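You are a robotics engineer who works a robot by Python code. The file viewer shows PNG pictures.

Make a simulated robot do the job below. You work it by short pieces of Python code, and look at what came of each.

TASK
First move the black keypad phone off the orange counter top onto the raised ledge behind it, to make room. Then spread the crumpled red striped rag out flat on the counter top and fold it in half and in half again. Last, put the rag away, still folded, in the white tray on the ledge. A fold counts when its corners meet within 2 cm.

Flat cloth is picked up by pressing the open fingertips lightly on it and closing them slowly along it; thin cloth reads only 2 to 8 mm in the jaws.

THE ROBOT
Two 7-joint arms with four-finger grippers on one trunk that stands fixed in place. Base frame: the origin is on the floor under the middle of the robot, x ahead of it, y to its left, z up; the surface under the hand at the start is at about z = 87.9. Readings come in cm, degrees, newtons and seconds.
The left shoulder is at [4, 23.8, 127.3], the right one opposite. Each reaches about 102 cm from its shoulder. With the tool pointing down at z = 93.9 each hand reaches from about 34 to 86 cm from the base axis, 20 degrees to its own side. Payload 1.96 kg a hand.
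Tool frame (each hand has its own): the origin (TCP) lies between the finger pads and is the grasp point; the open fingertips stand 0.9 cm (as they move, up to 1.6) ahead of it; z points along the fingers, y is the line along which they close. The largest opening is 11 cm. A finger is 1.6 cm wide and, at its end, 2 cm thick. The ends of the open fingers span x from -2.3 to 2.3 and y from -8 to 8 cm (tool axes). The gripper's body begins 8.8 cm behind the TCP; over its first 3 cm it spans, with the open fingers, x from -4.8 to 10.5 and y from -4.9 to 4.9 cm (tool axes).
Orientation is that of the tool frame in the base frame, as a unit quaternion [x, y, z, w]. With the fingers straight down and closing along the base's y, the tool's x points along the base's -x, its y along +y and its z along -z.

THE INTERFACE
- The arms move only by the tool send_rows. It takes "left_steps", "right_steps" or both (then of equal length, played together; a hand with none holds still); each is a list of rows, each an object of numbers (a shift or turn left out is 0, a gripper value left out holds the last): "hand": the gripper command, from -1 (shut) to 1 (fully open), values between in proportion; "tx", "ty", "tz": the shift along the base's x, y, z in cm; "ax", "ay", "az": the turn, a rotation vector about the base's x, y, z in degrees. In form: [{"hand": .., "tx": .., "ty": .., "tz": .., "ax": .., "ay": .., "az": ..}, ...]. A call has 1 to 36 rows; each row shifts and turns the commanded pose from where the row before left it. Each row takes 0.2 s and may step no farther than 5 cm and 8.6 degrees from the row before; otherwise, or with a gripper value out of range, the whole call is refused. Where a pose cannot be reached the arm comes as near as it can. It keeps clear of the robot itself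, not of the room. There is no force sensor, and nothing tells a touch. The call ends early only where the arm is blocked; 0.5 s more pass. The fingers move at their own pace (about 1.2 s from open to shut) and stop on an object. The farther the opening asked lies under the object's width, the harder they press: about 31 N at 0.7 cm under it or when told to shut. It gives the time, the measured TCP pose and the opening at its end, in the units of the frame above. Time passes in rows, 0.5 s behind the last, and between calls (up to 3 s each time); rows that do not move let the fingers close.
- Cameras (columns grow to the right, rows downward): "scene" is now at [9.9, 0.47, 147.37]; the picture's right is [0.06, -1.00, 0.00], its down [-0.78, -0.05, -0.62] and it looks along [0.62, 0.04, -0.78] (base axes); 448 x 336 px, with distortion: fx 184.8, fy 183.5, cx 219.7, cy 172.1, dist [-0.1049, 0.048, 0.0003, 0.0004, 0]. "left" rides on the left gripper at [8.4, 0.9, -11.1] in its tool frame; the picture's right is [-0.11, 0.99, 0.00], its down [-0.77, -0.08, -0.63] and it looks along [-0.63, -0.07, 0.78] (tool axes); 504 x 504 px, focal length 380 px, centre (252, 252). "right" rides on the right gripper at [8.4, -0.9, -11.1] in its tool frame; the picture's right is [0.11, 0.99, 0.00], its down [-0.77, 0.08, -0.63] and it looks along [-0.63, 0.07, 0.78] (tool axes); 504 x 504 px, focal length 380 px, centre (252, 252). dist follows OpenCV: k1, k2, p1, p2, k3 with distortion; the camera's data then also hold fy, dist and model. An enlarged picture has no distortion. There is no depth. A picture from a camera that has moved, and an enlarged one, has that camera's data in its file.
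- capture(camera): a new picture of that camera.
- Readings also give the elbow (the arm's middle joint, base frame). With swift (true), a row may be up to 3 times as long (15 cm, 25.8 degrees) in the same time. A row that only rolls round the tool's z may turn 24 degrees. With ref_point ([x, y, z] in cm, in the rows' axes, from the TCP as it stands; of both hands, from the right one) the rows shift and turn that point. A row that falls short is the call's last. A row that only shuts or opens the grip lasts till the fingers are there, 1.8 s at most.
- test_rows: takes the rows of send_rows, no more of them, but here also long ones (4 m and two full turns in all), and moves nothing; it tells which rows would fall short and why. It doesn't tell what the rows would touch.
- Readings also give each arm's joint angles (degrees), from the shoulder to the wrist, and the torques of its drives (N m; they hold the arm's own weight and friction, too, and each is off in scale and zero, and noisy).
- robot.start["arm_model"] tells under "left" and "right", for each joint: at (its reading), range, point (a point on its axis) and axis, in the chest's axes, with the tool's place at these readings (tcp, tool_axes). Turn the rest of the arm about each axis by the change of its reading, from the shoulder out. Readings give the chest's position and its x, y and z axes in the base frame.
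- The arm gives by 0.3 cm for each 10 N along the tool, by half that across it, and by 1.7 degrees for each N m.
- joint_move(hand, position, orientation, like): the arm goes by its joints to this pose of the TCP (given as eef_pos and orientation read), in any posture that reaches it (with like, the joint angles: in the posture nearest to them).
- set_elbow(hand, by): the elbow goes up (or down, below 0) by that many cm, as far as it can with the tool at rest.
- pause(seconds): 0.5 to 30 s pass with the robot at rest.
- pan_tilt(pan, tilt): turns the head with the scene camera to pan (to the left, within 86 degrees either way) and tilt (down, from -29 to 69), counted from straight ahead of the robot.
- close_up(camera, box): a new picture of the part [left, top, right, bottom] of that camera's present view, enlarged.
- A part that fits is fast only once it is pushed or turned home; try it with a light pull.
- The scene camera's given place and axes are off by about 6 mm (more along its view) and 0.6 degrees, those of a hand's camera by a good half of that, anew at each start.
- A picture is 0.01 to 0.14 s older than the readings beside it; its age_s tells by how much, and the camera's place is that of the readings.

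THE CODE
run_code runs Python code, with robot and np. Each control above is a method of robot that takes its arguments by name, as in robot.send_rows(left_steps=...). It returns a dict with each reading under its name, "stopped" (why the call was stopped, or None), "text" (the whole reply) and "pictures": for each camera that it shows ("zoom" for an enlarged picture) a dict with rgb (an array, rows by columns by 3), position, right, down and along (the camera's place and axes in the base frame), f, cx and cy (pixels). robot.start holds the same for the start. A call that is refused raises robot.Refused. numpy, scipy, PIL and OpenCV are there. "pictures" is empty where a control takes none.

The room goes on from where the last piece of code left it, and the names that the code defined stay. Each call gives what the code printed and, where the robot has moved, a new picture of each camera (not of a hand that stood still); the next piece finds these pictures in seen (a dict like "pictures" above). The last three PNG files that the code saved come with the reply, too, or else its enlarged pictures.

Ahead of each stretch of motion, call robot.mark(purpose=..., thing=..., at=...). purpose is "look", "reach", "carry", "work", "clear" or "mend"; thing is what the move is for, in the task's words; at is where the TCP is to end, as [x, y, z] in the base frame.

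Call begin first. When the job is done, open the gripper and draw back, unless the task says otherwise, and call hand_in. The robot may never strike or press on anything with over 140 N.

Request:
begin()

```text
The code runs in /workdir/runs/start0.
clock: 0.0
left_eef_pos: [34.36, 28.44, 125.7]
left_orientation: [0.0, 1.0, -0.001, 0.001]
left_opening: 10.97
left_joint angles: [108.5, 59.1, -69.5, 134.9, -107.9, 137.0, -148.7]
left_joint torques: [19.0, -3.1, 7.17, -2.05, -0.01, 0.32, -0.07]
left_elbow: [27.66, 60.35, 136.61]
right_eef_pos: [52.57, -4.99, 127.92]
right_orientation: [0.0, 1.0, 0.0, 0.0]
right_opening: 11.02
right_joint angles: [112.7, 22.2, -85.6, 98.0, -110.1, 123.5, -144.4]
right_joint torques: [26.92, 0.74, 11.71, -3.19, 0.04, -0.06, 0.09]
right_elbow: [43.2, -37.61, 143.79]
chest position: [0.1, 0.03, 127.29]
chest axes: [[1.0, 0.0, 0.0], [0.0, 1.0, 0.0], [0.0, 0.0, 1.0]]
head pan, tilt: [3.4, 51.6]
at 0 s; pictures: scene, right, left
```

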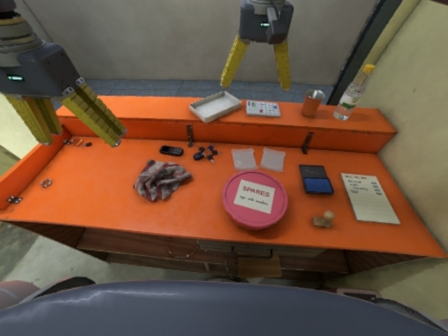

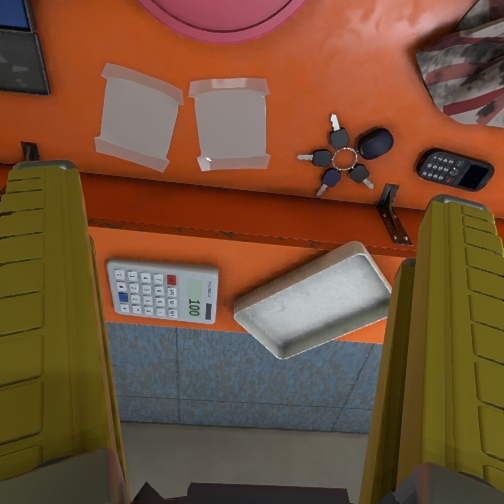

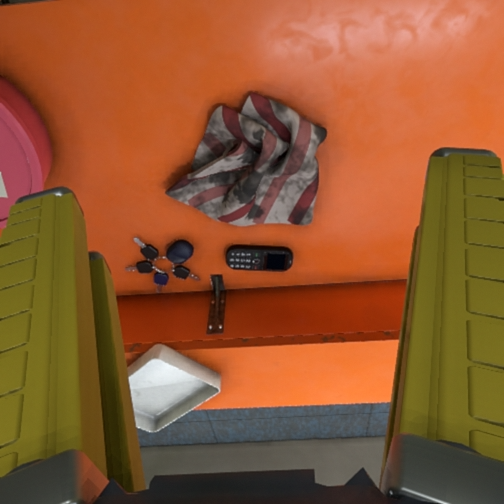

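```python
import numpy as np, cv2, json
from PIL import Image
s=robot.start
print(s.keys())
for k,v in s['pictures'].items():
    print(k,{a:(b if a!='rgb' else b.shape) for a,b in v.items()})
print(s['arm_model'])
r=robot.close_up(camera='scene',box=[110,80,280,210])
print({a:(b if a!='rgb' else b.shape) for a,b in r['pictures']['zoom'].items()})
r2=robot.close_up(camera='left',box=[150,70,350,290])
r3=robot.close_up(camera='right',box=[220,130,500,410])
```

```text
dict_keys(['stopped', 'text', 'clock', 'left_eef_pos', 'left_orientation', 'left_opening', 'left_joint angles', 'left_joint torques', 'left_elbow', 'right_eef_pos', 'right_orientation', 'right_opening', 'right_joint angles', 'right_joint torques', 'right_elbow', 'chest position', 'chest axes', 'head pan, tilt', 'pictures', 'arm_model'])
scene {'position': array([  9.9 ,   0.47, 147.37]), 'right': array([ 0.0598, -0.9982,  0.    ]), 'down': array([-0.7823, -0.0469, -0.6211]), 'along': array([ 0.62  ,  0.0372, -0.7837]), 'f': 184.8, 'cx': 219.7, 'cy': 172.1, 'fy': 183.5, 'dist': array([-0.1049,  0.048 ,  0.0003,  0.0004,  0.    ]), 'model': 'radial', 'age_s': 0.038, 'rgb': (336, 448, 3)}
right {'position': array([ 44.19,  -5.93, 138.96]), 'right': array([-0.1069,  0.9943,  0.0011]), 'down': array([0.7727, 0.0824, 0.6294]), 'along': array([ 0.6256,  0.0681, -0.7772]), 'f': 380.3, 'cx': 252.0, 'cy': 252.0, 'age_s': 0.028, 'rgb': (504, 504, 3)}
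left {'position': array([ 25.95,  29.51, 136.82]), 'right': array([ 0.1036,  0.9946, -0.0018]), 'down': array([ 0.7732, -0.0793,  0.6292]), 'along': array([ 0.6257, -0.0666, -0.7772]), 'f': 380.3, 'cx': 252.0, 'cy': 252.0, 'age_s': 0.035, 'rgb': (504, 504, 3)}
{'left': {'at': [108.5, 59.08, -69.46, 134.93, -107.94, 137.04, -148.68], 'range': [[-66.0, 170.0], [-23.0, 147.0], [-147.0, 147.0], [2.0, 144.0], [-164.0, 164.0], [-164.0, 164.0], [-172.0, 172.0]], 'point': [[4.0, 16.11, 0.0], [4.0, 23.83, 0.0], [10.47, 35.22, 2.16], [27.71, 60.2, 9.16], [31.65, 50.69, 14.22], [34.37, 28.58, 21.25], [34.37, 28.56, 15.75]], 'axis': [[0.0, -1.0, 0.0], [-0.3173, 0.0, 0.9483], [-0.4872, -0.8579, -0.163], [0.5826, -0.1803, -0.7925], [-0.1164, 0.9465, -0.3009], [0.449, 0.7419, 0.4979], [0.0008, 0.0026, 1.0]], 'slides': [False, False, False, False, False, False, False], 'tcp': [34.35, 28.52, -1.54], 'tool_axes': [[-1.0, -0.002, 0.0008], [-0.002, 1.0, -0.0026], [-0.0008, -0.0026, -1.0]]}, 'right': {'at': [112.66, 22.18, -85.59, 97.99, -110.09, 123.53, -144.39], 'range': [[-66.0, 170.0], [-23.0, 147.0], [-147.0, 147.0], [2.0, 144.0], [-164.0, 164.0], [-164.0, 164.0], [-172.0, 172.0]], 'point': [[4.0, -16.11, 0.0], [4.0, -23.83, 0.0], [15.34, -28.84, 4.74], [42.87, -37.48, 16.5], [47.96, -27.67, 19.58], [52.54, -5.09, 23.41], [52.54, -5.08, 17.91]], 'axis': [[0.0, -1.0, 0.0], [0.3853, 0.0, -0.9228], [0.8545, -0.3775, 0.3568], [-0.4109, -0.0712, 0.9089], [0.1959, 0.9668, 0.1643], [-0.5039, 0.7044, -0.4999], [-0.0001, 0.0003, -1.0]], 'slides': [False, False, False, False, False, False, False], 'tcp': [52.54, -5.08, 0.63], 'tool_axes': [[-1.0, 0.0005, 0.0001], [0.0005, 1.0, 0.0003], [-0.0001, 0.0003, -1.0]]}}
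{'position': array([  9.9 ,   0.47, 147.37]), 'right': array([ 0.0598, -0.9982,  0.    ]), 'down': array([-0.7823, -0.0469, -0.6211]), 'along': array([ 0.62  ,  0.0372, -0.7837]), 'f': 448.2, 'cx': 288.5, 'cy': 236.7, 'age_s': 0.038, 'rgb': (333, 448, 3)}
at 0 s; pictures: 002_zoom.png, 003_zoom.png, 004_zoom.png
```

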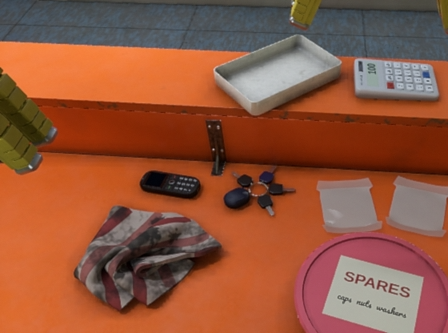

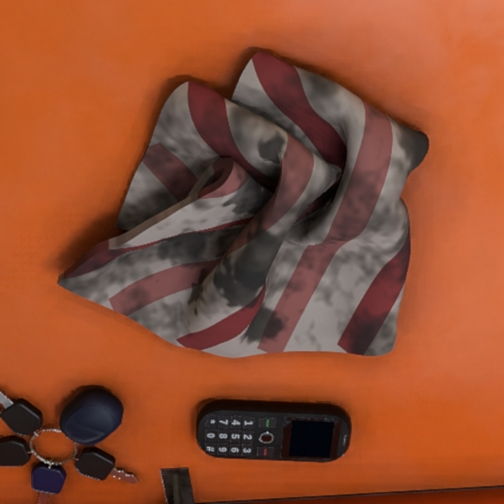

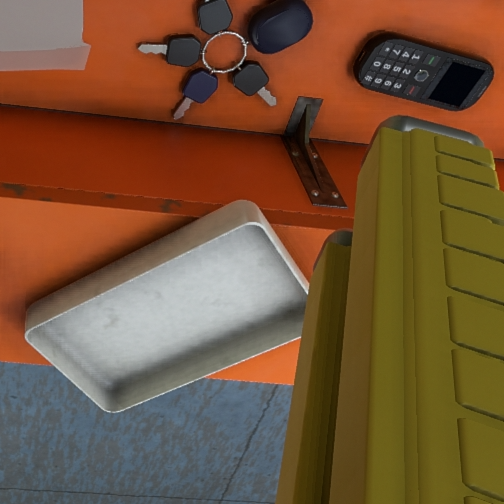

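```python
def ray(p,u,v):
    if 'dist' in p and p['dist'] is not None:
        K=np.array([[p['f'],0,p['cx']],[0,p.get('fy',p['f']),p['cy']],[0,0,1]])
        x,y=cv2.undistortPoints(np.array([[[u,v]]],float),K,np.array(p['dist']))[0,0]
    else:
        x=(u-p['cx'])/p['f'];y=(v-p['cy'])/p.get('fy',p['f'])
    d=x*np.array(p['right'])+y*np.array(p['down'])+np.array(p['along'])
    return np.array(p['position'],float),d/np.linalg.norm(d)
def onz(p,u,v,z):
    o,d=ray(p,u,v); return o+d*(z-o[2])/d[2]
def tri(*obs):
    A=np.zeros((3,3));b=np.zeros(3);R=[]
    for p,u,v in obs:
        o,d=ray(p,u,v);M=np.eye(3)-np.outer(d,d);A+=M;b+=M@o;R.append((o,M))
    x=np.linalg.solve(A,b)
    return x.round(2),[round(float(np.linalg.norm(M@(x-o))),2) for o,M in R]
def proj(p,X):
    d=np.array(X,float)-np.array(p['position'])
    x=d@np.array(p['right']);y=d@np.array(p['down']);z=d@np.array(p['along'])
    x=x/z;y=y/z
    if 'dist' in p and p['dist'] is not None:
        k1,k2,p1,p2,k3=p['dist'];r2=x*x+y*y;f=1+k1*r2+k2*r2*r2+k3*r2**3
        x,y=x*f+2*p1*x*y+p2*(r2+2*x*x),y*f+p1*(r2+2*y*y)+2*p2*x*y
    return np.array([p['f']*x+p['cx'],p.get('fy',p['f'])*y+p['cy']])
np.set_printoptions(precision=2,suppress=True)
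S0=s['pictures']['scene'];L0=s['pictures']['left'];R0=s['pictures']['right']
Sz=r['pictures']['zoom'];Lz=r2['pictures']['zoom'];Rz=r3['pictures']['zoom']
print('phone btn',tri((Lz,266,438),(Rz,422,75),(Sz,171,184)))
print('phone screen',tri((Lz,311,438),(Rz,453,85)))
print('keyring',tri((Lz,53,445),(Rz,225,50),(Sz,259,189)))
print('bracket foot',tri((Lz,175,469),(Rz,310,98),(Sz,217,174)))
print('rag tip',tri((Lz,58,281),(R0,417,55),(Sz,222,247)))
def ortho(p,z,x0,x1,y0,y1,sc=10,name=None,grid=True):
    # top view: up = +x, left=+y
    xs=np.arange(x1,x0,-1/sc);ys=np.arange(y1,y0,-1/sc)
    X,Y=np.meshgrid(xs,ys,indexing='ij')
    P=np.stack([X,Y,np.full_like(X,z)],-1)-np.array(p['position'])
    x=P@np.array(p['right']);y=P@np.array(p['down']);zz=P@np.array(p['along']);x=x/zz;y=y/zz
    if 'dist' in p and p['dist'] is not None:
        k1,k2,p1,p2,k3=p['dist'];r2=x*x+y*y;f=1+k1*r2+k2*r2*r2+k3*r2**3
        x,y=x*f+2*p1*x*y+p2*(r2+2*x*x),y*f+p1*(r2+2*y*y)+2*p2*x*y
    u=p['f']*x+p['cx'];v=p.get('fy',p['f'])*y+p['cy']
    u[zz<=0]=-1
    im=cv2.remap(np.ascontiguousarray(p['rgb']),u.astype(np.float32),v.astype(np.float32),cv2.INTER_CUBIC)
    if grid:
        ov=im.copy()
        for gx in range(int(np.ceil(x0/5)*5),int(x1)+1,5):
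            r_=int((x1-gx)*sc);cv2.line(ov,(0,r_),(im.shape[1],r_),(0,255,255),1)
        for gy in range(int(np.ceil(y0/5)*5),int(y1)+1,5):
            c_=int((y1-gy)*sc);cv2.line(ov,(c_,0),(c_,im.shape[0]),(0,255,255),1)
        im=cv2.addWeighted(ov,0.3,im,0.7,0)
        for gx in range(int(np.ceil(x0/5)*5),int(x1)+1,5):
            cv2.putText(im,str(gx),(0,int((x1-gx)*sc)),cv2.FONT_HERSHEY_SIMPLEX,0.4,(255,255,255),1)
        for gy in range(int(np.ceil(y0/5)*5),int(y1)+1,5):
            cv2.putText(im,str(gy),(int((y1-gy)*sc),10),cv2.FONT_HERSHEY_SIMPLEX,0.4,(255,255,255),1)
    if name: Image.fromarray(im).save(name)
    return im
ortho(S0,87.9,20,90,-30,80,9,'o1.png')
ortho(L0,87.9,20,90,-10,70,11,'o2.png')
ortho(R0,87.9,30,90,-30,50,11,'o3.png');
```

```text
phone btn (array([66.49, 25.66, 89.23]), [0.28, 0.18, 0.44])
phone screen (array([67.23, 29.12, 88.54]), [0.03, 0.03])
keyring (array([66.58,  9.74, 88.36]), [0.51, 0.27, 0.75])
bracket foot (array([70.31, 18.16, 87.92]), [0.59, 0.32, 0.86])
rag tip (array([52.19, 14.15, 89.89]), [0.43, 0.24, 0.57])
at 0 s; pictures: o1.png, o2.png, o3.png
```

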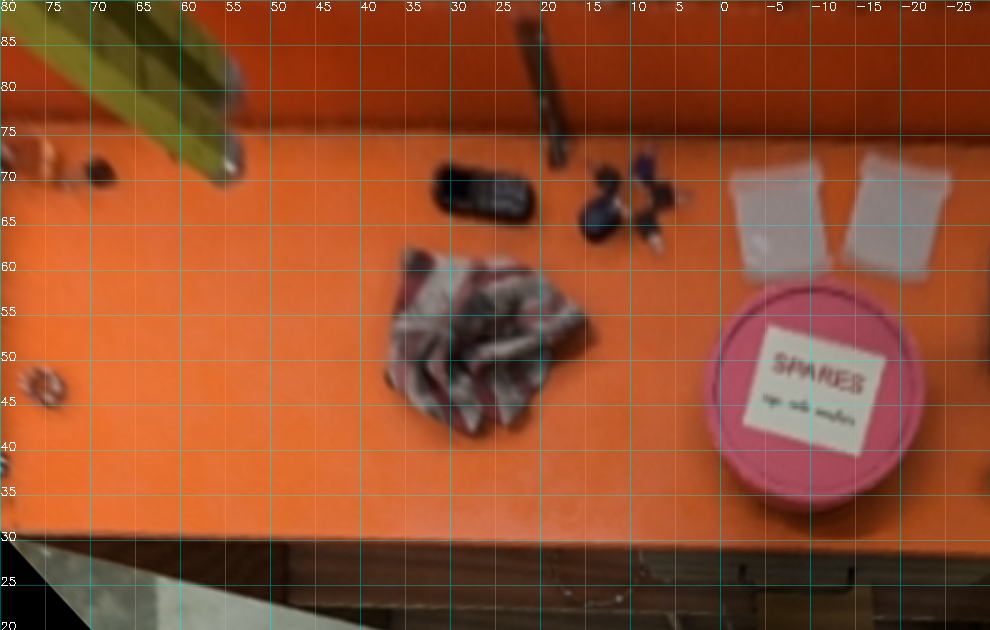

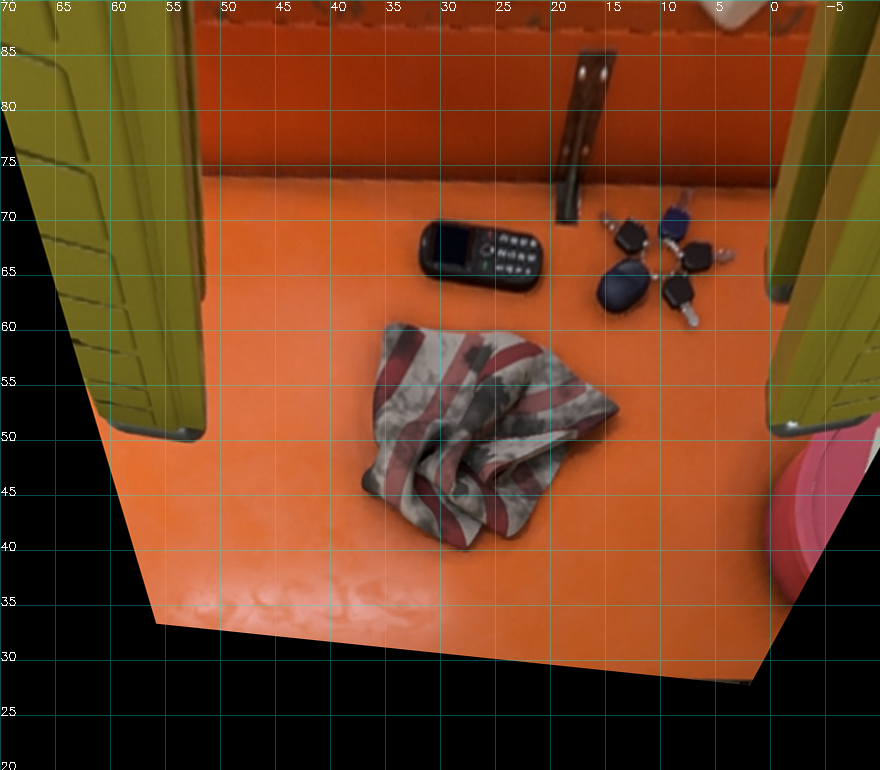

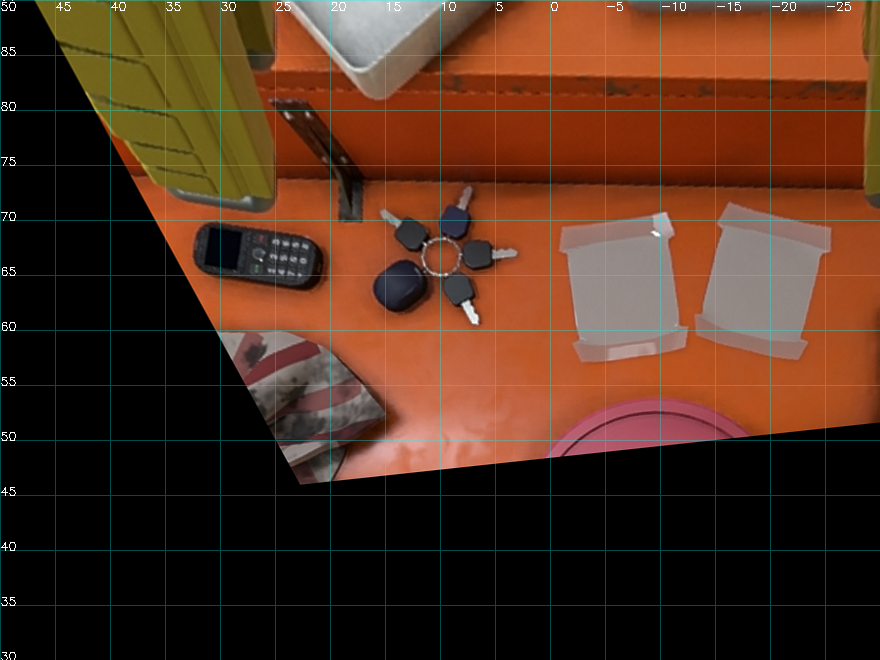

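```python
Lt=robot.close_up(camera='left',box=[100,300,260,460])['pictures']['zoom']
Rt=robot.close_up(camera='right',box=[225,205,415,395])['pictures']['zoom']
St=robot.close_up(camera='scene',box=[170,80,260,148])['pictures']['zoom']
```

```text
at 0 s; pictures: 005_zoom.png, 006_zoom.png, 007_zoom.png
```

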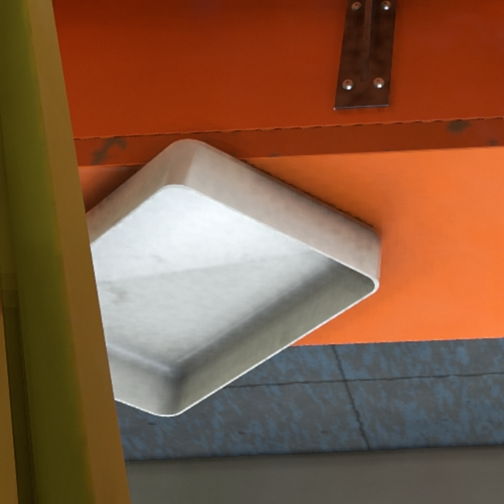

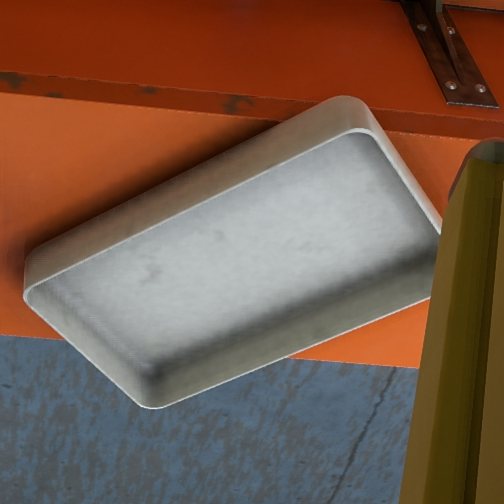

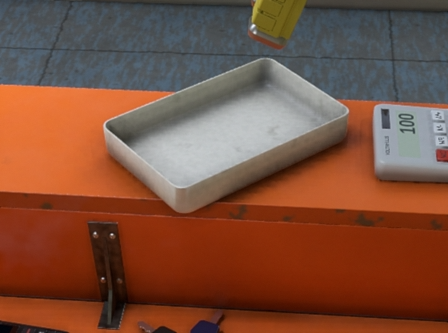

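```python
print('near rim',tri((Lt,175,185),(Rt,359,130)), tri((Lt,175,185),(Rt,359,130),(St,183,187)))
print('near bottom',tri((Lt,188,139),(Rt,345,96)))
print('far rim',tri((Lt,170,415),(Rt,152,407)))
print('rust',tri((Lt,112,149),(Rt,236,102)))
print('bracket top',tri((Lt,335,109),(Rt,448,103)),tri((Lt,389,106),(Rt,498,106)))
for z in (103,104,105):
  print(z,[onz(*a,z) for a in [(Lt,175,185),(Lt,378,286),(Lt,170,415),(Rt,24,294),(Rt,152,407),(Rt,359,130)]])
for z in (99,100,101,102):
  print(z,'front',onz(Lt,450,146,z),onz(Rt,100,99,z),'back',onz(Lt,450,340,z),onz(Rt,30,338,z),onz(Rt,380,365,z))
```

```text
near rim (array([ 71.91,  10.34, 103.1 ]), [0.05, 0.05]) (array([ 72.01,  10.1 , 103.31]), [0.36, 0.27, 0.59])
near bottom (array([ 72.11,  10.36, 100.28]), [0.04, 0.04])
far rim (array([ 93.74,   4.19, 103.17]), [0.04, 0.04])
rust (array([74.06,  5.61, 98.99]), [0.02, 0.02])
bracket top (array([74.04, 17.02, 97.44]), [0.04, 0.04]) (array([74.09, 19.78, 97.36]), [0.03, 0.03])
103 [array([ 71.96,  10.29, 103.  ]), array([ 81.5 ,  18.44, 103.  ]), array([ 94.  ,   4.08, 103.  ]), array([ 84.9 ,  -4.06, 103.  ]), array([ 94.05,   4.27, 103.  ]), array([ 72.04,  10.42, 103.  ])]
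104 [array([ 70.6 ,  10.86, 104.  ]), array([ 79.86,  18.76, 104.  ]), array([ 91.99,   4.83, 104.  ]), array([ 83.77,  -4.11, 104.  ]), array([ 92.67,   3.98, 104.  ]), array([ 71.27,   9.97, 104.  ])]
105 [array([ 69.24,  11.43, 105.  ]), array([ 78.22,  19.09, 105.  ]), array([ 89.97,   5.58, 105.  ]), array([ 82.64,  -4.16, 105.  ]), array([ 91.28,   3.7 , 105.  ]), array([ 70.49,   9.52, 105.  ])]
99 front [75.58 22.8  99.  ] [74.56 -1.19 99.  ] back [94.45 20.55 99.  ] [93.41 -3.17 99.  ] [93.72 19.04 99.  ]
100 front [ 74.27  22.98 100.  ] [ 73.8   -1.31 100.  ] back [ 92.64  20.78 100.  ] [ 92.18  -3.24 100.  ] [ 92.48  18.41 100.  ]
101 front [ 72.96  23.15 101.  ] [ 73.04  -1.43 101.  ] back [ 90.83  21.02 101.  ] [ 90.95  -3.31 101.  ] [ 91.24  17.79 101.  ]
102 front [ 71.65  23.33 102.  ] [ 72.28  -1.55 102.  ] back [ 89.01  21.26 102.  ] [ 89.71  -3.38 102.  ] [ 90.    17.16 102.  ]
at 0 s; pictures: none, as the robot has not moved
```

```python
def big(cam,box,n=2,name=None):
    # tile n x n close-ups into one picture
    l,t,r_,b=box;w=(r_-l)/n;h=(b-t)/n;rows=[];ps=[]
    for i in range(n):
        row=[]
        for j in range(n):
            p=robot.close_up(camera=cam,box=[l+j*w,t+i*h,l+(j+1)*w,t+(i+1)*h])['pictures']['zoom']
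            row.append(p['rgb']);ps.append(p)
        rows.append(np.hstack(row))
    im=np.vstack(rows);q=dict(ps[0]);q['rgb']=im
    if name: Image.fromarray(im).save(name)
    return q
Lb=big('left',[160,75,340,255],2,'b1.png')
Sb=big('scene',[120,146,208,212],2,'b2.png')
ortho(Lz,89.2,60,75,18,35,40,'o1.png');
```

```text
at 0 s; pictures: b1.png, b2.png, o1.png
```

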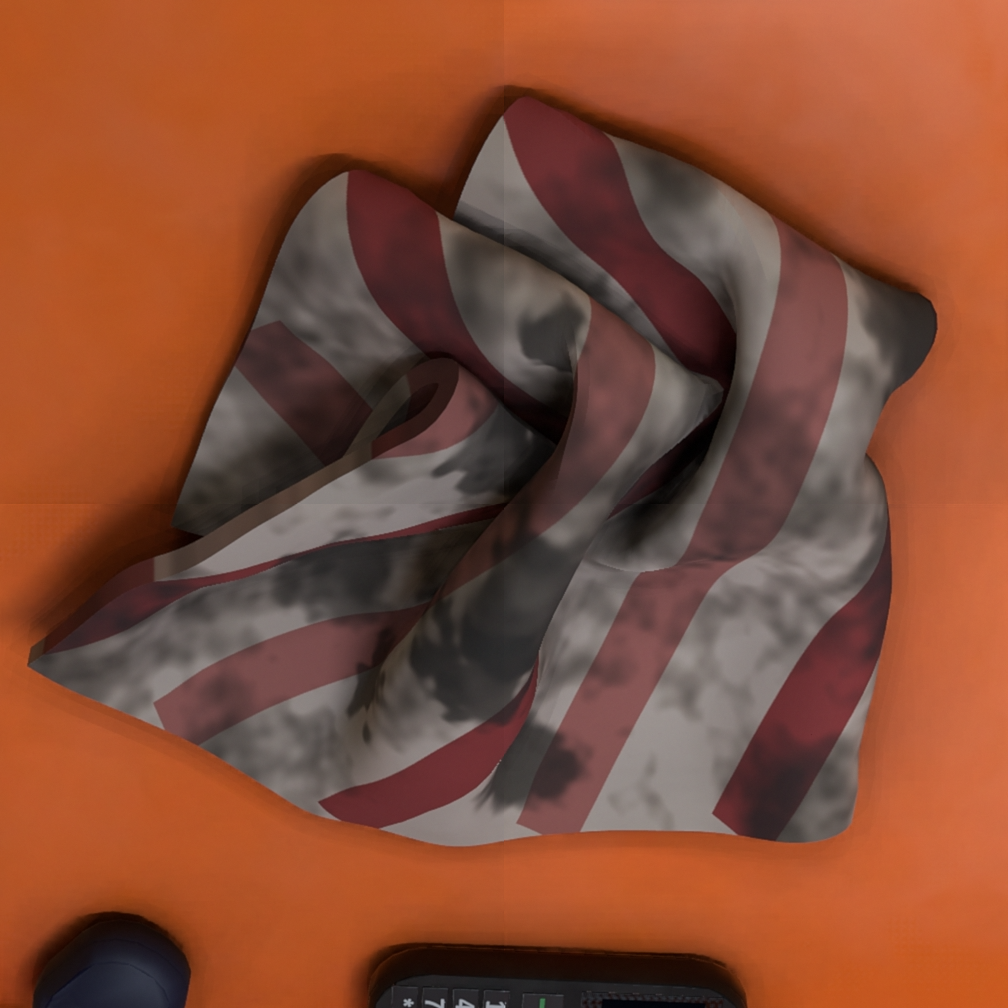

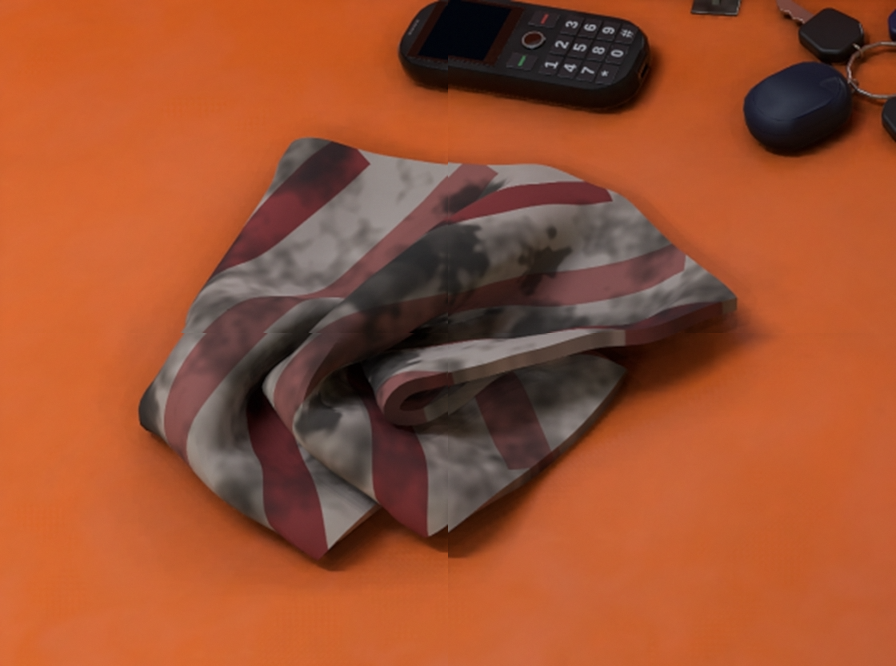

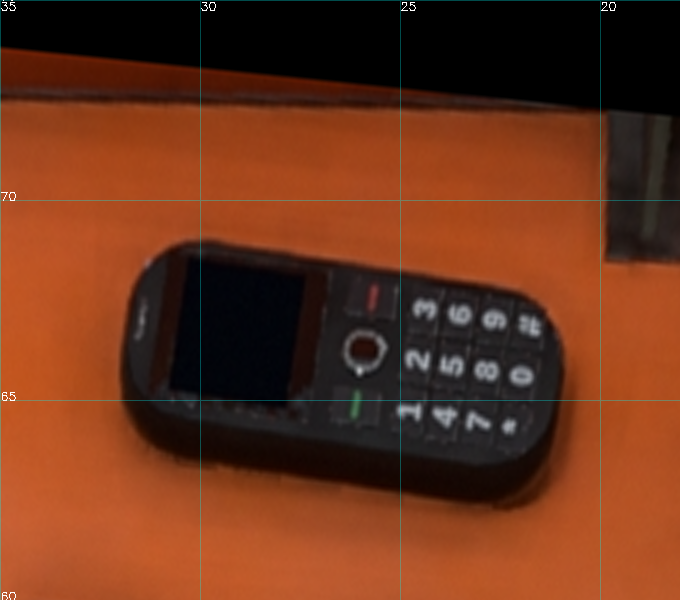

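```python
from scipy.spatial.transform import Rotation as Rot
from scipy.interpolate import PchipInterpolator, CubicHermiteSpline
RD=Rot.from_quat([0,1,0,0])
def ori(yaw=0,tilt=0,tdir=0):
    # yaw about base z; then the fingers lean by tilt degrees toward the base direction tdir
    ax=np.array([np.sin(np.radians(tdir)),-np.cos(np.radians(tdir)),0])
    return Rot.from_rotvec(ax*np.radians(tilt))*Rot.from_euler('z',yaw,degrees=True)*RD
def gv(w): return float(np.clip(w/5.5-1,-1,1))
cmd={h:dict(p=np.array(s[h+'_eef_pos'],float),R=Rot.from_quat(s[h+'_orientation']),w=11.0) for h in('left','right')}
def plan(h,keys,start=None):
    # keys: (row, pos or None, Rotation or None, width or None)
    c=start or cmd[h]
    T=[0];V=[np.r_[c['p'],0,0,0,c['w']]]
    for k in keys:
        t,p,R,w=k;v=V[-1].copy()
        if p is not None:v[:3]=p
        if R is not None:v[3:6]=(R*c['R'].inv()).as_rotvec()
        if w is not None:v[6]=w
        T.append(t);V.append(v)
    T=np.array(T,float);V=np.array(V)
    D=PchipInterpolator(T,V).derivative()(T);D[0]=0;D[-1]=0
    if len(T)==2: D[:,6]=(V[1,6]-V[0,6])/T[1]
    X=CubicHermiteSpline(T,V,D)(np.arange(int(T[-1])+1))
    return [dict(p=x[:3],R=Rot.from_rotvec(x[3:6])*c['R'],w=float(np.clip(x[6],0,11))) for x in X]
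def torows(P):
    rows=[]
    for a,b in zip(P[:-1],P[1:]):
        d=b['p']-a['p'];rv=np.degrees((b['R']*a['R'].inv()).as_rotvec())
        rows.append(dict(hand=round(gv(b['w']),4),tx=float(d[0]),ty=float(d[1]),tz=float(d[2]),ax=float(rv[0]),ay=float(rv[1]),az=float(rv[2])))
    return rows
def mx(rows): return (round(max(np.linalg.norm([r['tx'],r['ty'],r['tz']]) for r in rows),2),round(max(np.linalg.norm([r['ax'],r['ay'],r['az']]) for r in rows),2))
def prep(left,right):
    Ps={h:(k if isinstance(k[0],dict) else plan(h,k)) for h,k in(('left',left),('right',right)) if k}
    n=max(len(P) for P in Ps.values())
    for P in Ps.values():
        while len(P)<n:P.append(P[-1])
    return Ps,{h+'_steps':torows(P) for h,P in Ps.items()}
def test(left=None,right=None):
    Ps,a=prep(left,right);print({k:(len(v),mx(v)) for k,v in a.items()})
    r=robot.test_rows(**a);print(r['text']);return r
last=s
def show(r):
    for h in('left','right'):
        e=np.array(r[h+'_eef_pos'])-cmd[h]['p'];er=np.degrees((Rot.from_quat(r[h+'_orientation'])*cmd[h]['R'].inv()).as_rotvec())
        print(h,r[h+'_eef_pos'],'err',e,er,'open',r[h+'_opening'],'q',r[h+'_joint angles'],'elbow',r[h+'_elbow'])
    print('stopped',r['stopped'],'t',r['clock'])
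def go(left=None,right=None):
    global last
    Ps,a=prep(left,right)
    r=robot.send_rows(**a);last=r
    for h,P in Ps.items(): cmd[h]=dict(P[-1])
    show(r)
    if r['stopped']: print(r['text'])
    return r
PH=np.array([66.3,26.4]);
for yaw in(83.5,-96.5):
    test(left=[(14,[63.5,26.6,103],ori(yaw),7),(18,[66.3,26.4,89.7],None,None),(24,[66.3,27,106],None,None),(32,[82,33,102],None,None)])
```

```text
{'left_steps': (32, (np.float64(4.52), np.float64(8.89)))}
every row is in reach
{'left_steps': (32, (np.float64(4.52), np.float64(10.27)))}
left hand would fall short: row 6, 7, 8, 9, 10, 11, 12, 13, 14, 15, 16, 17, 18, 19, 20, 21, 22, 23, 24, 25, 26, 27, 28, 29, 30, 31, 32 (row 6: joint 7 at its end (1 is at the shoulder); short by 3.2 cm and 12.0 degrees; another posture of the arm reaches the last pose)
at 0 s; pictures: scene
```

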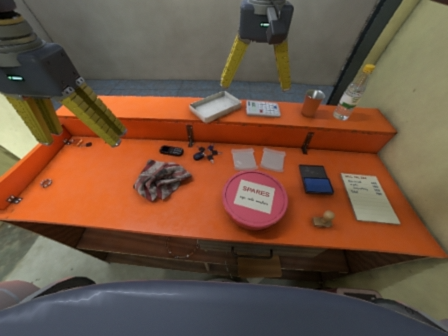

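```python
robot.mark(purpose='reach',thing='black keypad phone',at=[66.3,26.4,89.7])
r=go(left=[(10,[59.5,26.8,109],ori(62),8),(16,[66.0,26.4,97],ori(83.5),7)])
```

```text
left [66.0, 26.72, 97.26] err [0.   0.32 0.26] [-0.16  0.01  0.18] open 7.14 q [74.3, 38.5, -75.0, 85.8, -140.6, 115.0, -89.2] elbow [39.53, 48.69, 118.02]
right [52.57, -4.99, 127.92] err [0. 0. 0.] [0. 0. 0.] open 11.02 q [112.7, 22.2, -85.6, 98.0, -110.1, 123.5, -144.4] elbow [43.2, -37.61, 143.79]
stopped None t 3.6
at 4 s; pictures: scene, left
```

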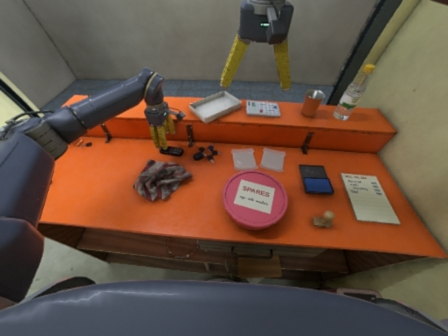

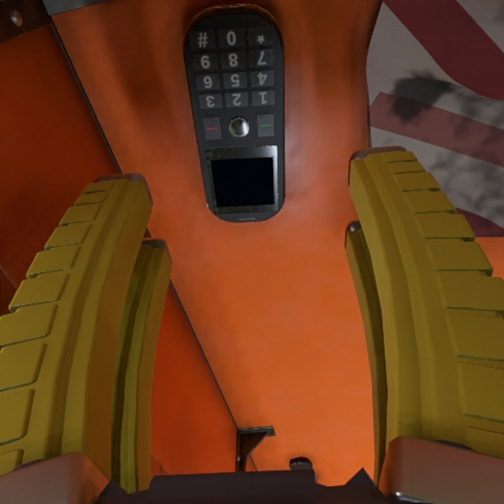

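```python
L1=seen['left'];print(L1['position'])
print('btn',tri((L1,239,127),(Lz,266,438)),tri((L1,239,127),(Rz,422,75)))
print('0 key',tri((L1,231,39),(Lz,211,436)))
ortho(L1,89.4,56,76,16,36,35,'o1.png')
z=robot.close_up(camera='scene',box=[135,95,200,165])['pictures']['zoom']
Image.fromarray(z['rgb']).save('b1.png')
r=robot.pause(seconds=0.5) if False else None
c=robot.capture(camera='left');print(c['text'])
```

```text
[ 64.08  18.46 108.13]
btn (array([66.5 , 25.66, 88.72]), [0.26, 0.26]) (array([66.1 , 25.1 , 90.05]), [0.19, 0.19])
0 key (array([65.87, 21.68, 88.81]), [0.29, 0.29])
taken
at 4 s; pictures: o1.png, b1.png
```

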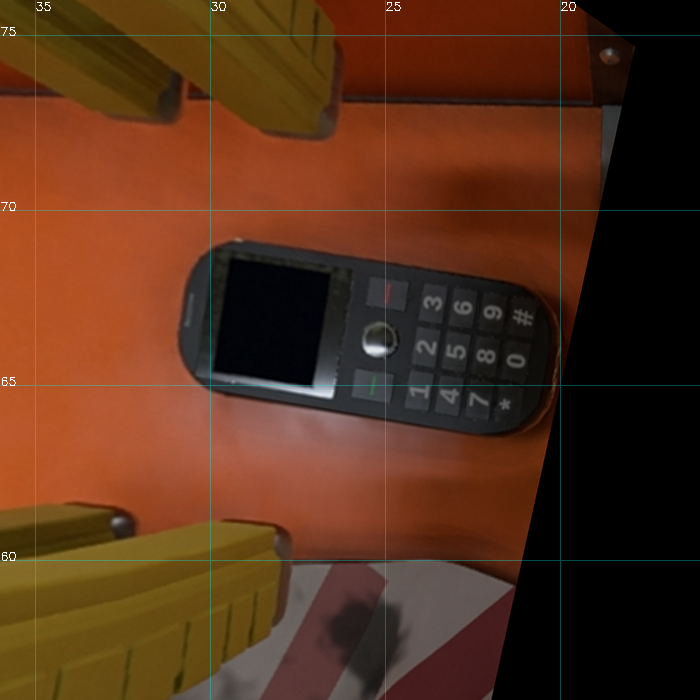

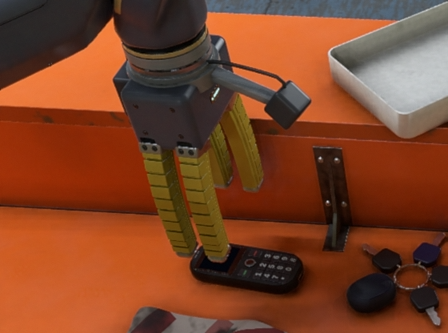

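```python
robot.mark(purpose='reach',thing='black keypad phone',at=[66.35,25.9,89.7])
r=go(left=[(5,[66.35,25.9,89.7],None,6.5),(6,None,None,3.7)])
```

```text
left [66.32, 25.98, 89.99] err [-0.03  0.08  0.29] [-0.17 -0.15  0.18] open 4.61 q [67.7, 36.2, -74.1, 82.2, -142.8, 108.7, -87.7] elbow [39.38, 47.44, 113.71]
right [52.56, -4.99, 127.93] err [-0.01  0.    0.01] [0. 0. 0.] open 11.02 q [112.7, 22.2, -85.6, 98.0, -110.1, 123.5, -144.4] elbow [43.2, -37.61, 143.79]
stopped None t 5.9
at 6 s; pictures: scene, left
```

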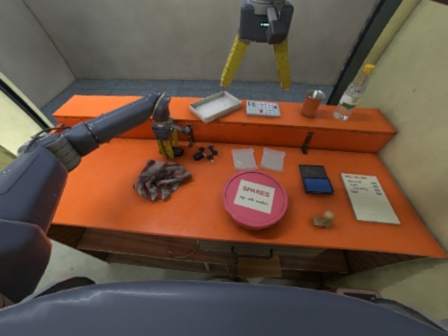

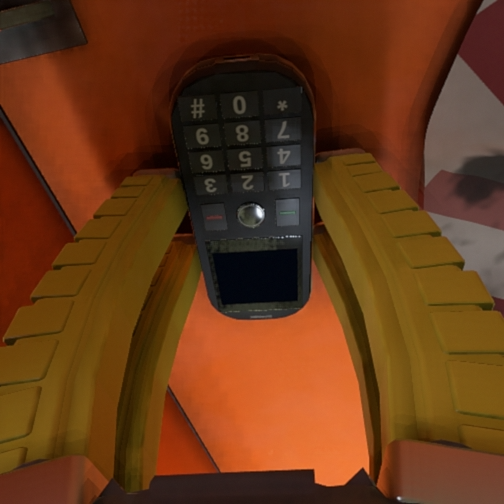

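```python
robot.mark(purpose='carry',thing='black keypad phone',at=[81.5,33,101.9])
r=go(left=[(5,[66.2,27,101],None,None),(8,[70.5,29,106],None,None),(12,[80.3,32.6,105],None,None),(16,[81.5,33,101.85],None,None)])
print(r['left_joint torques'])
```

```text
left [81.52, 33.1, 102.77] err [0.02 0.1  0.92] [-0.25 -0.07  0.18] open 4.67 q [86.9, 18.2, -81.1, 26.2, -133.8, 110.4, -124.3] elbow [47.08, 34.58, 125.47]
right [52.51, -5.05, 127.93] err [-0.06 -0.06  0.01] [0. 0. 0.] open 11.02 q [112.7, 22.2, -85.6, 98.0, -110.1, 123.5, -144.4] elbow [43.2, -37.61, 143.79]
stopped None t 9.6
[32.54, 2.11, 1.98, 1.99, -0.48, -0.29, -0.11]
at 10 s; pictures: scene, left
```

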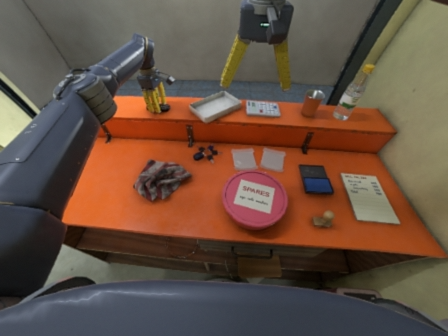

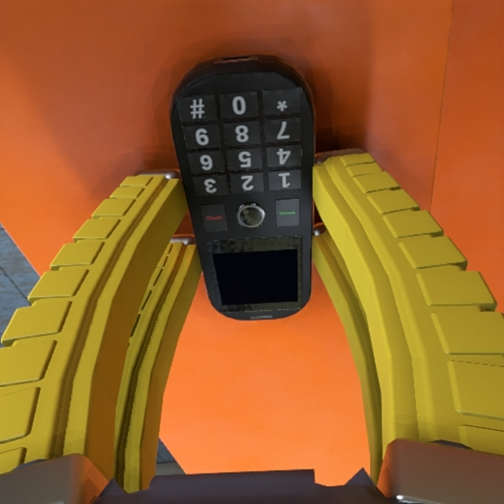

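```python
L2=seen['left']
for z in(100,100.5,101,101.5):
    print(z,onz(L2,455,0,z),onz(L2,432,195,z),'back',onz(L2,0,228,z),onz(L2,40,275,z),onz(L2,180,478,z))
z=robot.close_up(camera='scene',box=[130,80,190,125])['pictures']['zoom']
z=robot.close_up(camera='left',box=[130,20,370,260])['pictures']['zoom']
```

```text
100 [ 73.96  27.41 100.  ] [ 74.14  34.24 100.  ] back [ 92.59  31.93 100.  ] [ 92.42  34.83 100.  ] [ 93.81  59.38 100.  ]
100.5 [ 74.16  27.32 100.5 ] [ 74.34  33.9  100.5 ] back [ 92.11  31.67 100.5 ] [ 91.95  34.47 100.5 ] [ 93.29  58.12 100.5 ]
101 [ 74.37  27.23 101.  ] [ 74.53  33.56 101.  ] back [ 91.64  31.42 101.  ] [ 91.48  34.1  101.  ] [ 92.77  56.86 101.  ]
101.5 [ 74.57  27.14 101.5 ] [ 74.73  33.22 101.5 ] back [ 91.16  31.16 101.5 ] [ 91.01  33.74 101.5 ] [ 92.25  55.6  101.5 ]
at 10 s; pictures: 027_zoom.png, 028_zoom.png
```

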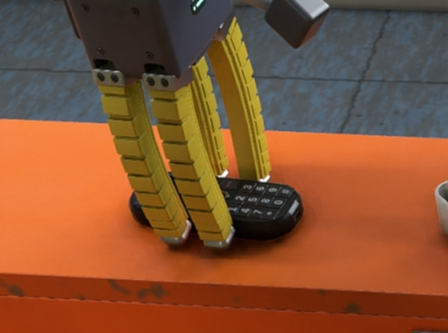

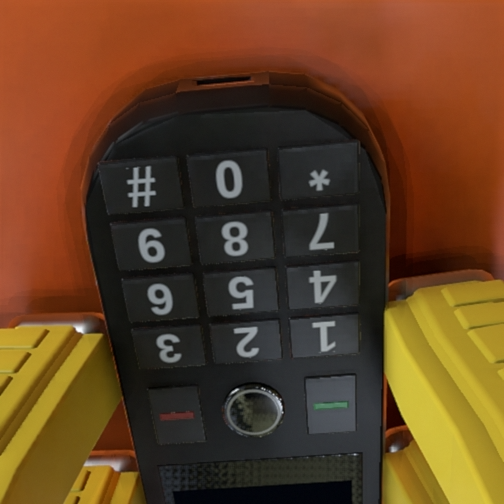

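```python
r=go(left=[(2,[81.5,33,101.25],None,None)])
print(r['left_joint torques'])
```

```text
left [81.5, 33.1, 102.74] err [0.   0.1  1.49] [-0.18 -0.31  0.18] open 4.9 q [86.8, 18.3, -81.1, 26.4, -133.8, 110.0, -124.1] elbow [46.91, 34.4, 125.09]
right [52.47, -5.04, 127.94] err [-0.1  -0.05  0.02] [0. 0. 0.] open 11.02 q [112.7, 22.2, -85.6, 98.0, -110.1, 123.5, -144.4] elbow [43.2, -37.61, 143.79]
stopped None t 10.1
[22.69, -0.42, 0.81, 1.85, 0.22, -0.33, 0.0]
at 10 s; pictures: scene
```

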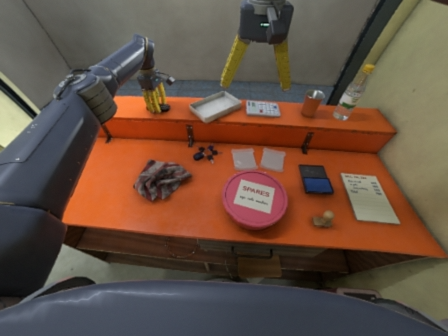

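```python
def toolray(p,u,v,pos,R):
    o,d=ray(p,u,v);return R.inv().apply(o-pos),R.inv().apply(d)
R1=Rot.from_rotvec(np.radians([-0.16,0.01,0.18]))*ori(83.5)
for uv in[(148,182),(352,156),(120,173),(385,148)]:
    o,d=toolray(L1,*uv,np.array([66.0,26.72,97.26]),R1);print(o,o+d*(2.3-o[0])/d[0])
for uv in[(168,243),(350,224)]:
    o,d=toolray(L1,*uv,np.array([66.0,26.72,97.26]),R1);print(o,o+d*(-0.7-o[0])/d[0])
for uv in[(75,192),(432,152),(50,188),(460,149)]:
    o,d=toolray(L0,*uv,np.array(s['left_eef_pos']),Rot.from_quat(s['left_orientation']));print(o,o+d*(2.3-o[0])/d[0])
for z in(87.0,87.3,87.6,87.9):
    print(z,onz(L0,300,285,z),onz(L0,150,293,z),onz(R0,300,197,z),onz(R0,100,173,z),onz(L1,110,150,z),onz(L1,215,385,z))
```

```text
[  8.45   1.   -10.85] [ 2.3  -3.43  1.28]
[  8.45   1.   -10.85] [2.3  3.86 1.76]
[  8.45   1.   -10.85] [ 2.3  -4.73  2.23]
[  8.45   1.   -10.85] [2.3  5.11 2.14]
[  8.45   1.   -10.85] [-0.7  -3.51  1.59]
[  8.45   1.   -10.85] [-0.7   3.97  1.84]
[  8.39   1.05 -11.14] [ 2.3  -5.87  0.64]
[  8.39   1.05 -11.14] [2.3  6.58 1.1 ]
[  8.39   1.05 -11.14] [ 2.3  -7.    1.13]
[  8.39   1.05 -11.14] [2.3  7.52 1.12]
87.0 [74.6 33.1 87. ] [73.83  5.48 87.  ] [74.14  4.94 87.  ] [ 73.24 -25.75  87.  ] [74.29 25.75 87.  ] [75.03 50.76 87.  ]
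87.3 [74.31 33.08 87.3 ] [73.54  5.63 87.3 ] [73.97  4.88 87.3 ] [ 73.07 -25.63  87.3 ] [74.15 25.64 87.3 ] [74.87 50.3  87.3 ]
87.6 [74.02 33.05 87.6 ] [73.25  5.77 87.6 ] [73.79  4.82 87.6 ] [ 72.9  -25.52  87.6 ] [74.   25.54 87.6 ] [74.72 49.84 87.6 ]
87.9 [73.72 33.03 87.9 ] [72.96  5.91 87.9 ] [73.62  4.76 87.9 ] [ 72.73 -25.4   87.9 ] [73.86 25.44 87.9 ] [74.56 49.38 87.9 ]
at 10 s; pictures: none, as the robot has not moved
```

```python
from scipy.optimize import least_squares
# features seen by the scene camera and at least one hand camera
F=[ [(St,183,187),(Lt,175,185),(Rt,359,130)],
    [(St,183,211),(Lt,188,139),(Rt,345,96)],
    [(St,266,58),(Lt,170,415),(Rt,152,407)],
    [(St,89,222),(Lt,389,106),(Rt,498,106)],
    [(St,117,223),(Lt,335,109),(Rt,448,103)],
    [(St,238,213),(Lt,112,149),(Rt,236,102)],
    [(Sb,534,39),(Lz,266,438),(Rz,422,75),(L1,239,127)],
    [(Sb,618,56),(Lz,211,436),(L1,231,39)],
    [(Sb,370,163),(Lb,713,815)],[(Sb,497,173),(Lb,517,823)],[(Sb,612,200),(Lb,318,802)],
    [(Sb,736,299),(Lb,28,664)],[(Sb,552,233),(Lb,367,737)],[(Sb,625,333),(Lb,155,581)],[(Sb,510,469),(Lb,283,321)],[(Sb,453,372),(Lb,373,457)],
  ]
def corr(p,c):
    q=dict(p);Rr=Rot.from_rotvec(np.radians(c[3:]))
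    q['position']=np.array(p['position'])+c[:3]
    for k in('right','down','along'):q[k]=Rr.apply(p[k])
    return q
def res(c):
    out=list(c[:3]/0.6*0.15)+list(c[3:]/0.6*0.15)
    for f in F:
        ob=[(corr(f[0][0],c),)+f[0][1:]]+f[1:]
        A=np.zeros((3,3));b=np.zeros(3);RR=[]
        for p,u,v in ob:
            o,d=ray(p,u,v);M=np.eye(3)-np.outer(d,d);A+=M;b+=M@o;RR.append((o,M))
        x=np.linalg.solve(A,b)
        for o,M in RR: out+=list(M@(x-o))
    return np.array(out)
SC=least_squares(res,np.zeros(6)).x;print(SC)
for f in F: print(f[0][1:],tri((corr(f[0][0],SC),)+f[0][1:],*f[1:]))
Sbc=corr(Sb,SC)
print('D',tri((Sbc,626,369),(Lb,173,527)),'B',tri((Sbc,293,141),(Lb,845,833)),'P2cap',tri((Sbc,684,268),(Lb,153,703)))
print('D3 tip',tri((Sbc,428,535),(Lb,348,172)),'D2 tip',tri((Sbc,322,557),(Lb,505,117)))
```

```text
[-0.6   0.04  0.31  0.16  0.45  0.32]
(183, 187) (array([ 71.92,  10.32, 103.06]), [0.06, 0.03, 0.08])
(183, 211) (array([ 72.08,  10.4 , 100.34]), [0.08, 0.07, 0.05])
(266, 58) (array([ 93.71,   4.22, 103.19]), [0.05, 0.05, 0.05])
(89, 222) (array([74.11, 19.76, 97.3 ]), [0.08, 0.07, 0.04])
(117, 223) (array([74.05, 17.03, 97.38]), [0.08, 0.04, 0.07])
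(238, 213) (array([74.03,  5.66, 98.99]), [0.09, 0.05, 0.06])
(534, 39) (array([66.39, 25.64, 89.15]), [0.17, 0.26, 0.17, 0.36])
(618, 56) (array([65.89, 21.65, 88.9 ]), [0.1, 0.31, 0.28])
(370, 163) (array([59.18, 31.4 , 88.54]), [0.03, 0.03])
(497, 173) (array([59.48, 25.97, 87.8 ]), [0.05, 0.05])
(612, 200) (array([58.25, 20.56, 87.78]), [0.06, 0.06])
(736, 299) (array([52.48, 14.03, 88.88]), [0.0, 0.0])
(552, 233) (array([55.56, 22.4 , 88.81]), [0.03, 0.03])
(625, 333) (array([49.97, 18.02, 89.71]), [0.06, 0.06])
(510, 469) (array([44.67, 21.94, 87.53]), [0.04, 0.04])
(453, 372) (array([46.81, 23.96, 90.9 ]), [0.0, 0.0])
D (array([49.62, 18.27, 87.61]), [0.04, 0.04]) B (array([59.83, 34.93, 89.  ]), [0.01, 0.01]) P2cap (array([54.58, 16.72, 87.93]), [0.07, 0.07])
D3 tip (array([41.15, 24.09, 88.3 ]), [0.05, 0.05]) D2 tip (array([40.16, 27.78, 88.3 ]), [0.23, 0.23])
at 10 s; pictures: none, as the robot has not moved
```

```python
robot.mark(purpose='clear',thing='black keypad phone',at=[81,33,107])
kl=[(1,[81.5,33,102.4],None,4.8),(3,[81.5,33,102.6],None,7.5),(7,[80,33,107.5],None,8)]
r=go(left=kl)
kl=[(3,[77,33.2,109],ori(83.5+15),8),(10,[68,34,109.5],ori(83.5+72),8),(18,[61.5,34,107],ori(83.5+136),8),(21,[60.5,34,106],ori(235),8)]
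kr=[(4,None,None,None),(7,[52.5,-3.5,126.5],ori(-12),10.7),(18,[52,8.5,108],ori(-93),8.3),(21,[52,10,106],ori(-105),8)]
test(left=kl,right=kr);
```

```text
left [79.91, 32.96, 107.68] err [-0.09 -0.04  0.18] [-0.24  0.09  0.18] open 7.96 q [89.6, 23.1, -80.4, 37.4, -137.0, 117.4, -121.9] elbow [45.89, 38.12, 127.52]
right [52.53, -5.08, 127.81] err [-0.04 -0.09 -0.11] [0. 0. 0.] open 11.02 q [112.7, 22.2, -85.6, 98.0, -110.1, 123.5, -144.4] elbow [43.2, -37.61, 143.79]
stopped None t 12.2
{'left_steps': (21, (np.float64(1.41), np.float64(8.84))), 'right_steps': (21, (np.float64(2.51), np.float64(8.58)))}
every row is in reach
at 12 s; pictures: scene, left
```

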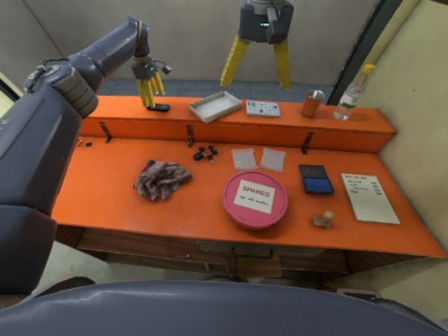

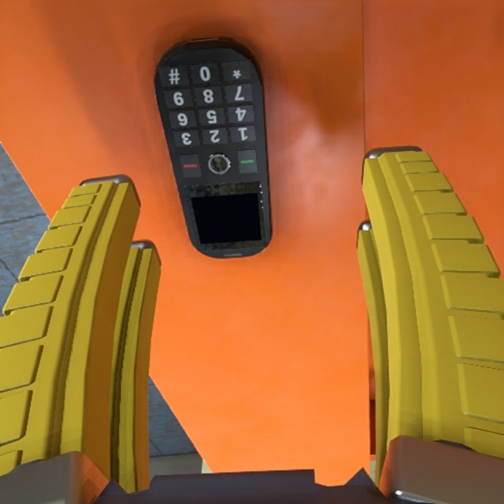

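```python
robot.mark(purpose='reach',thing='red striped rag',at=[60.5,34,106])
kl=[(3,[77,33.2,109],ori(83.5+14),8),(10,[68,34,109.5],ori(83.5+69),8),(18,[61.5,34,107],ori(83.5+131),8),(22,[60.5,34,106],ori(235),8)]
kr=[(4,None,None,None),(7,[52.5,-3.5,126.5],ori(-12),10.7),(19,[52,8.5,108],ori(-93),8.3),(22,[52,10,106],ori(-105),8)]
Ps,a=prep(kl,kr);print([mx(v) for v in a.values()])
r=go(left=kl,right=kr)
```

```text
[(np.float64(1.41), np.float64(8.58)), (np.float64(2.27), np.float64(7.71))]
left [60.42, 34.16, 105.99] err [-0.08  0.16 -0.01] [-0.04 -0.41  0.18] open 7.96 q [76.9, 49.6, -67.8, 97.3, -143.6, 129.1, 54.0] elbow [34.29, 55.21, 121.39]
right [51.86, 9.95, 106.11] err [-0.14 -0.05  0.11] [-0.16  0.02 -0.11] open 8.14 q [83.7, 4.1, -79.6, 94.5, -139.7, 125.4, -29.7] elbow [48.26, -23.88, 122.97]
stopped None t 17.0
at 17 s; pictures: scene, right, left
```

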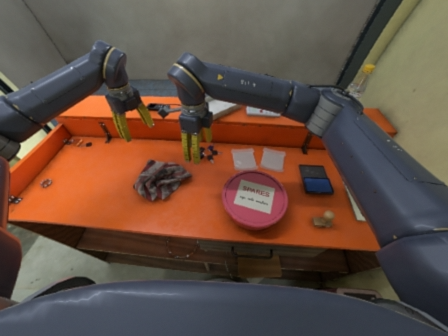

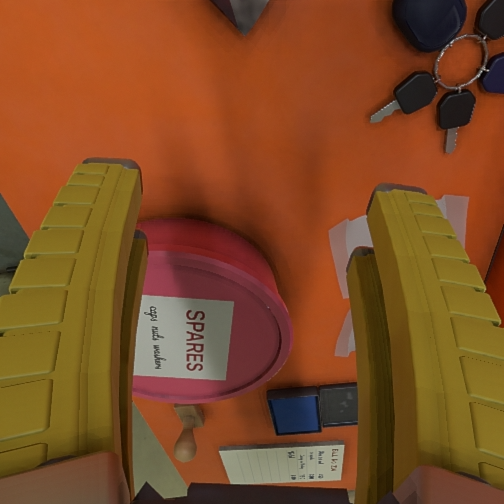

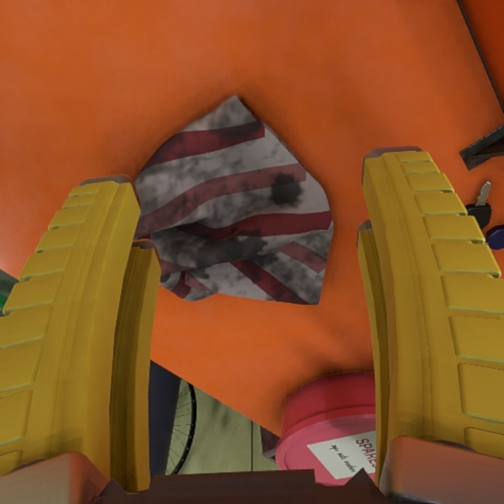

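```python
L3=seen['left'];R3=seen['right'];S3=seen['scene']
L3b=big('left',[125,85,345,305],2,'b1.png')
L3c=big('left',[180,80,300,200],1,'b2.png')
R3c=big('right',[190,0,300,110],1,'b3.png')
```

```text
at 17 s; pictures: b1.png, b2.png, b3.png
```

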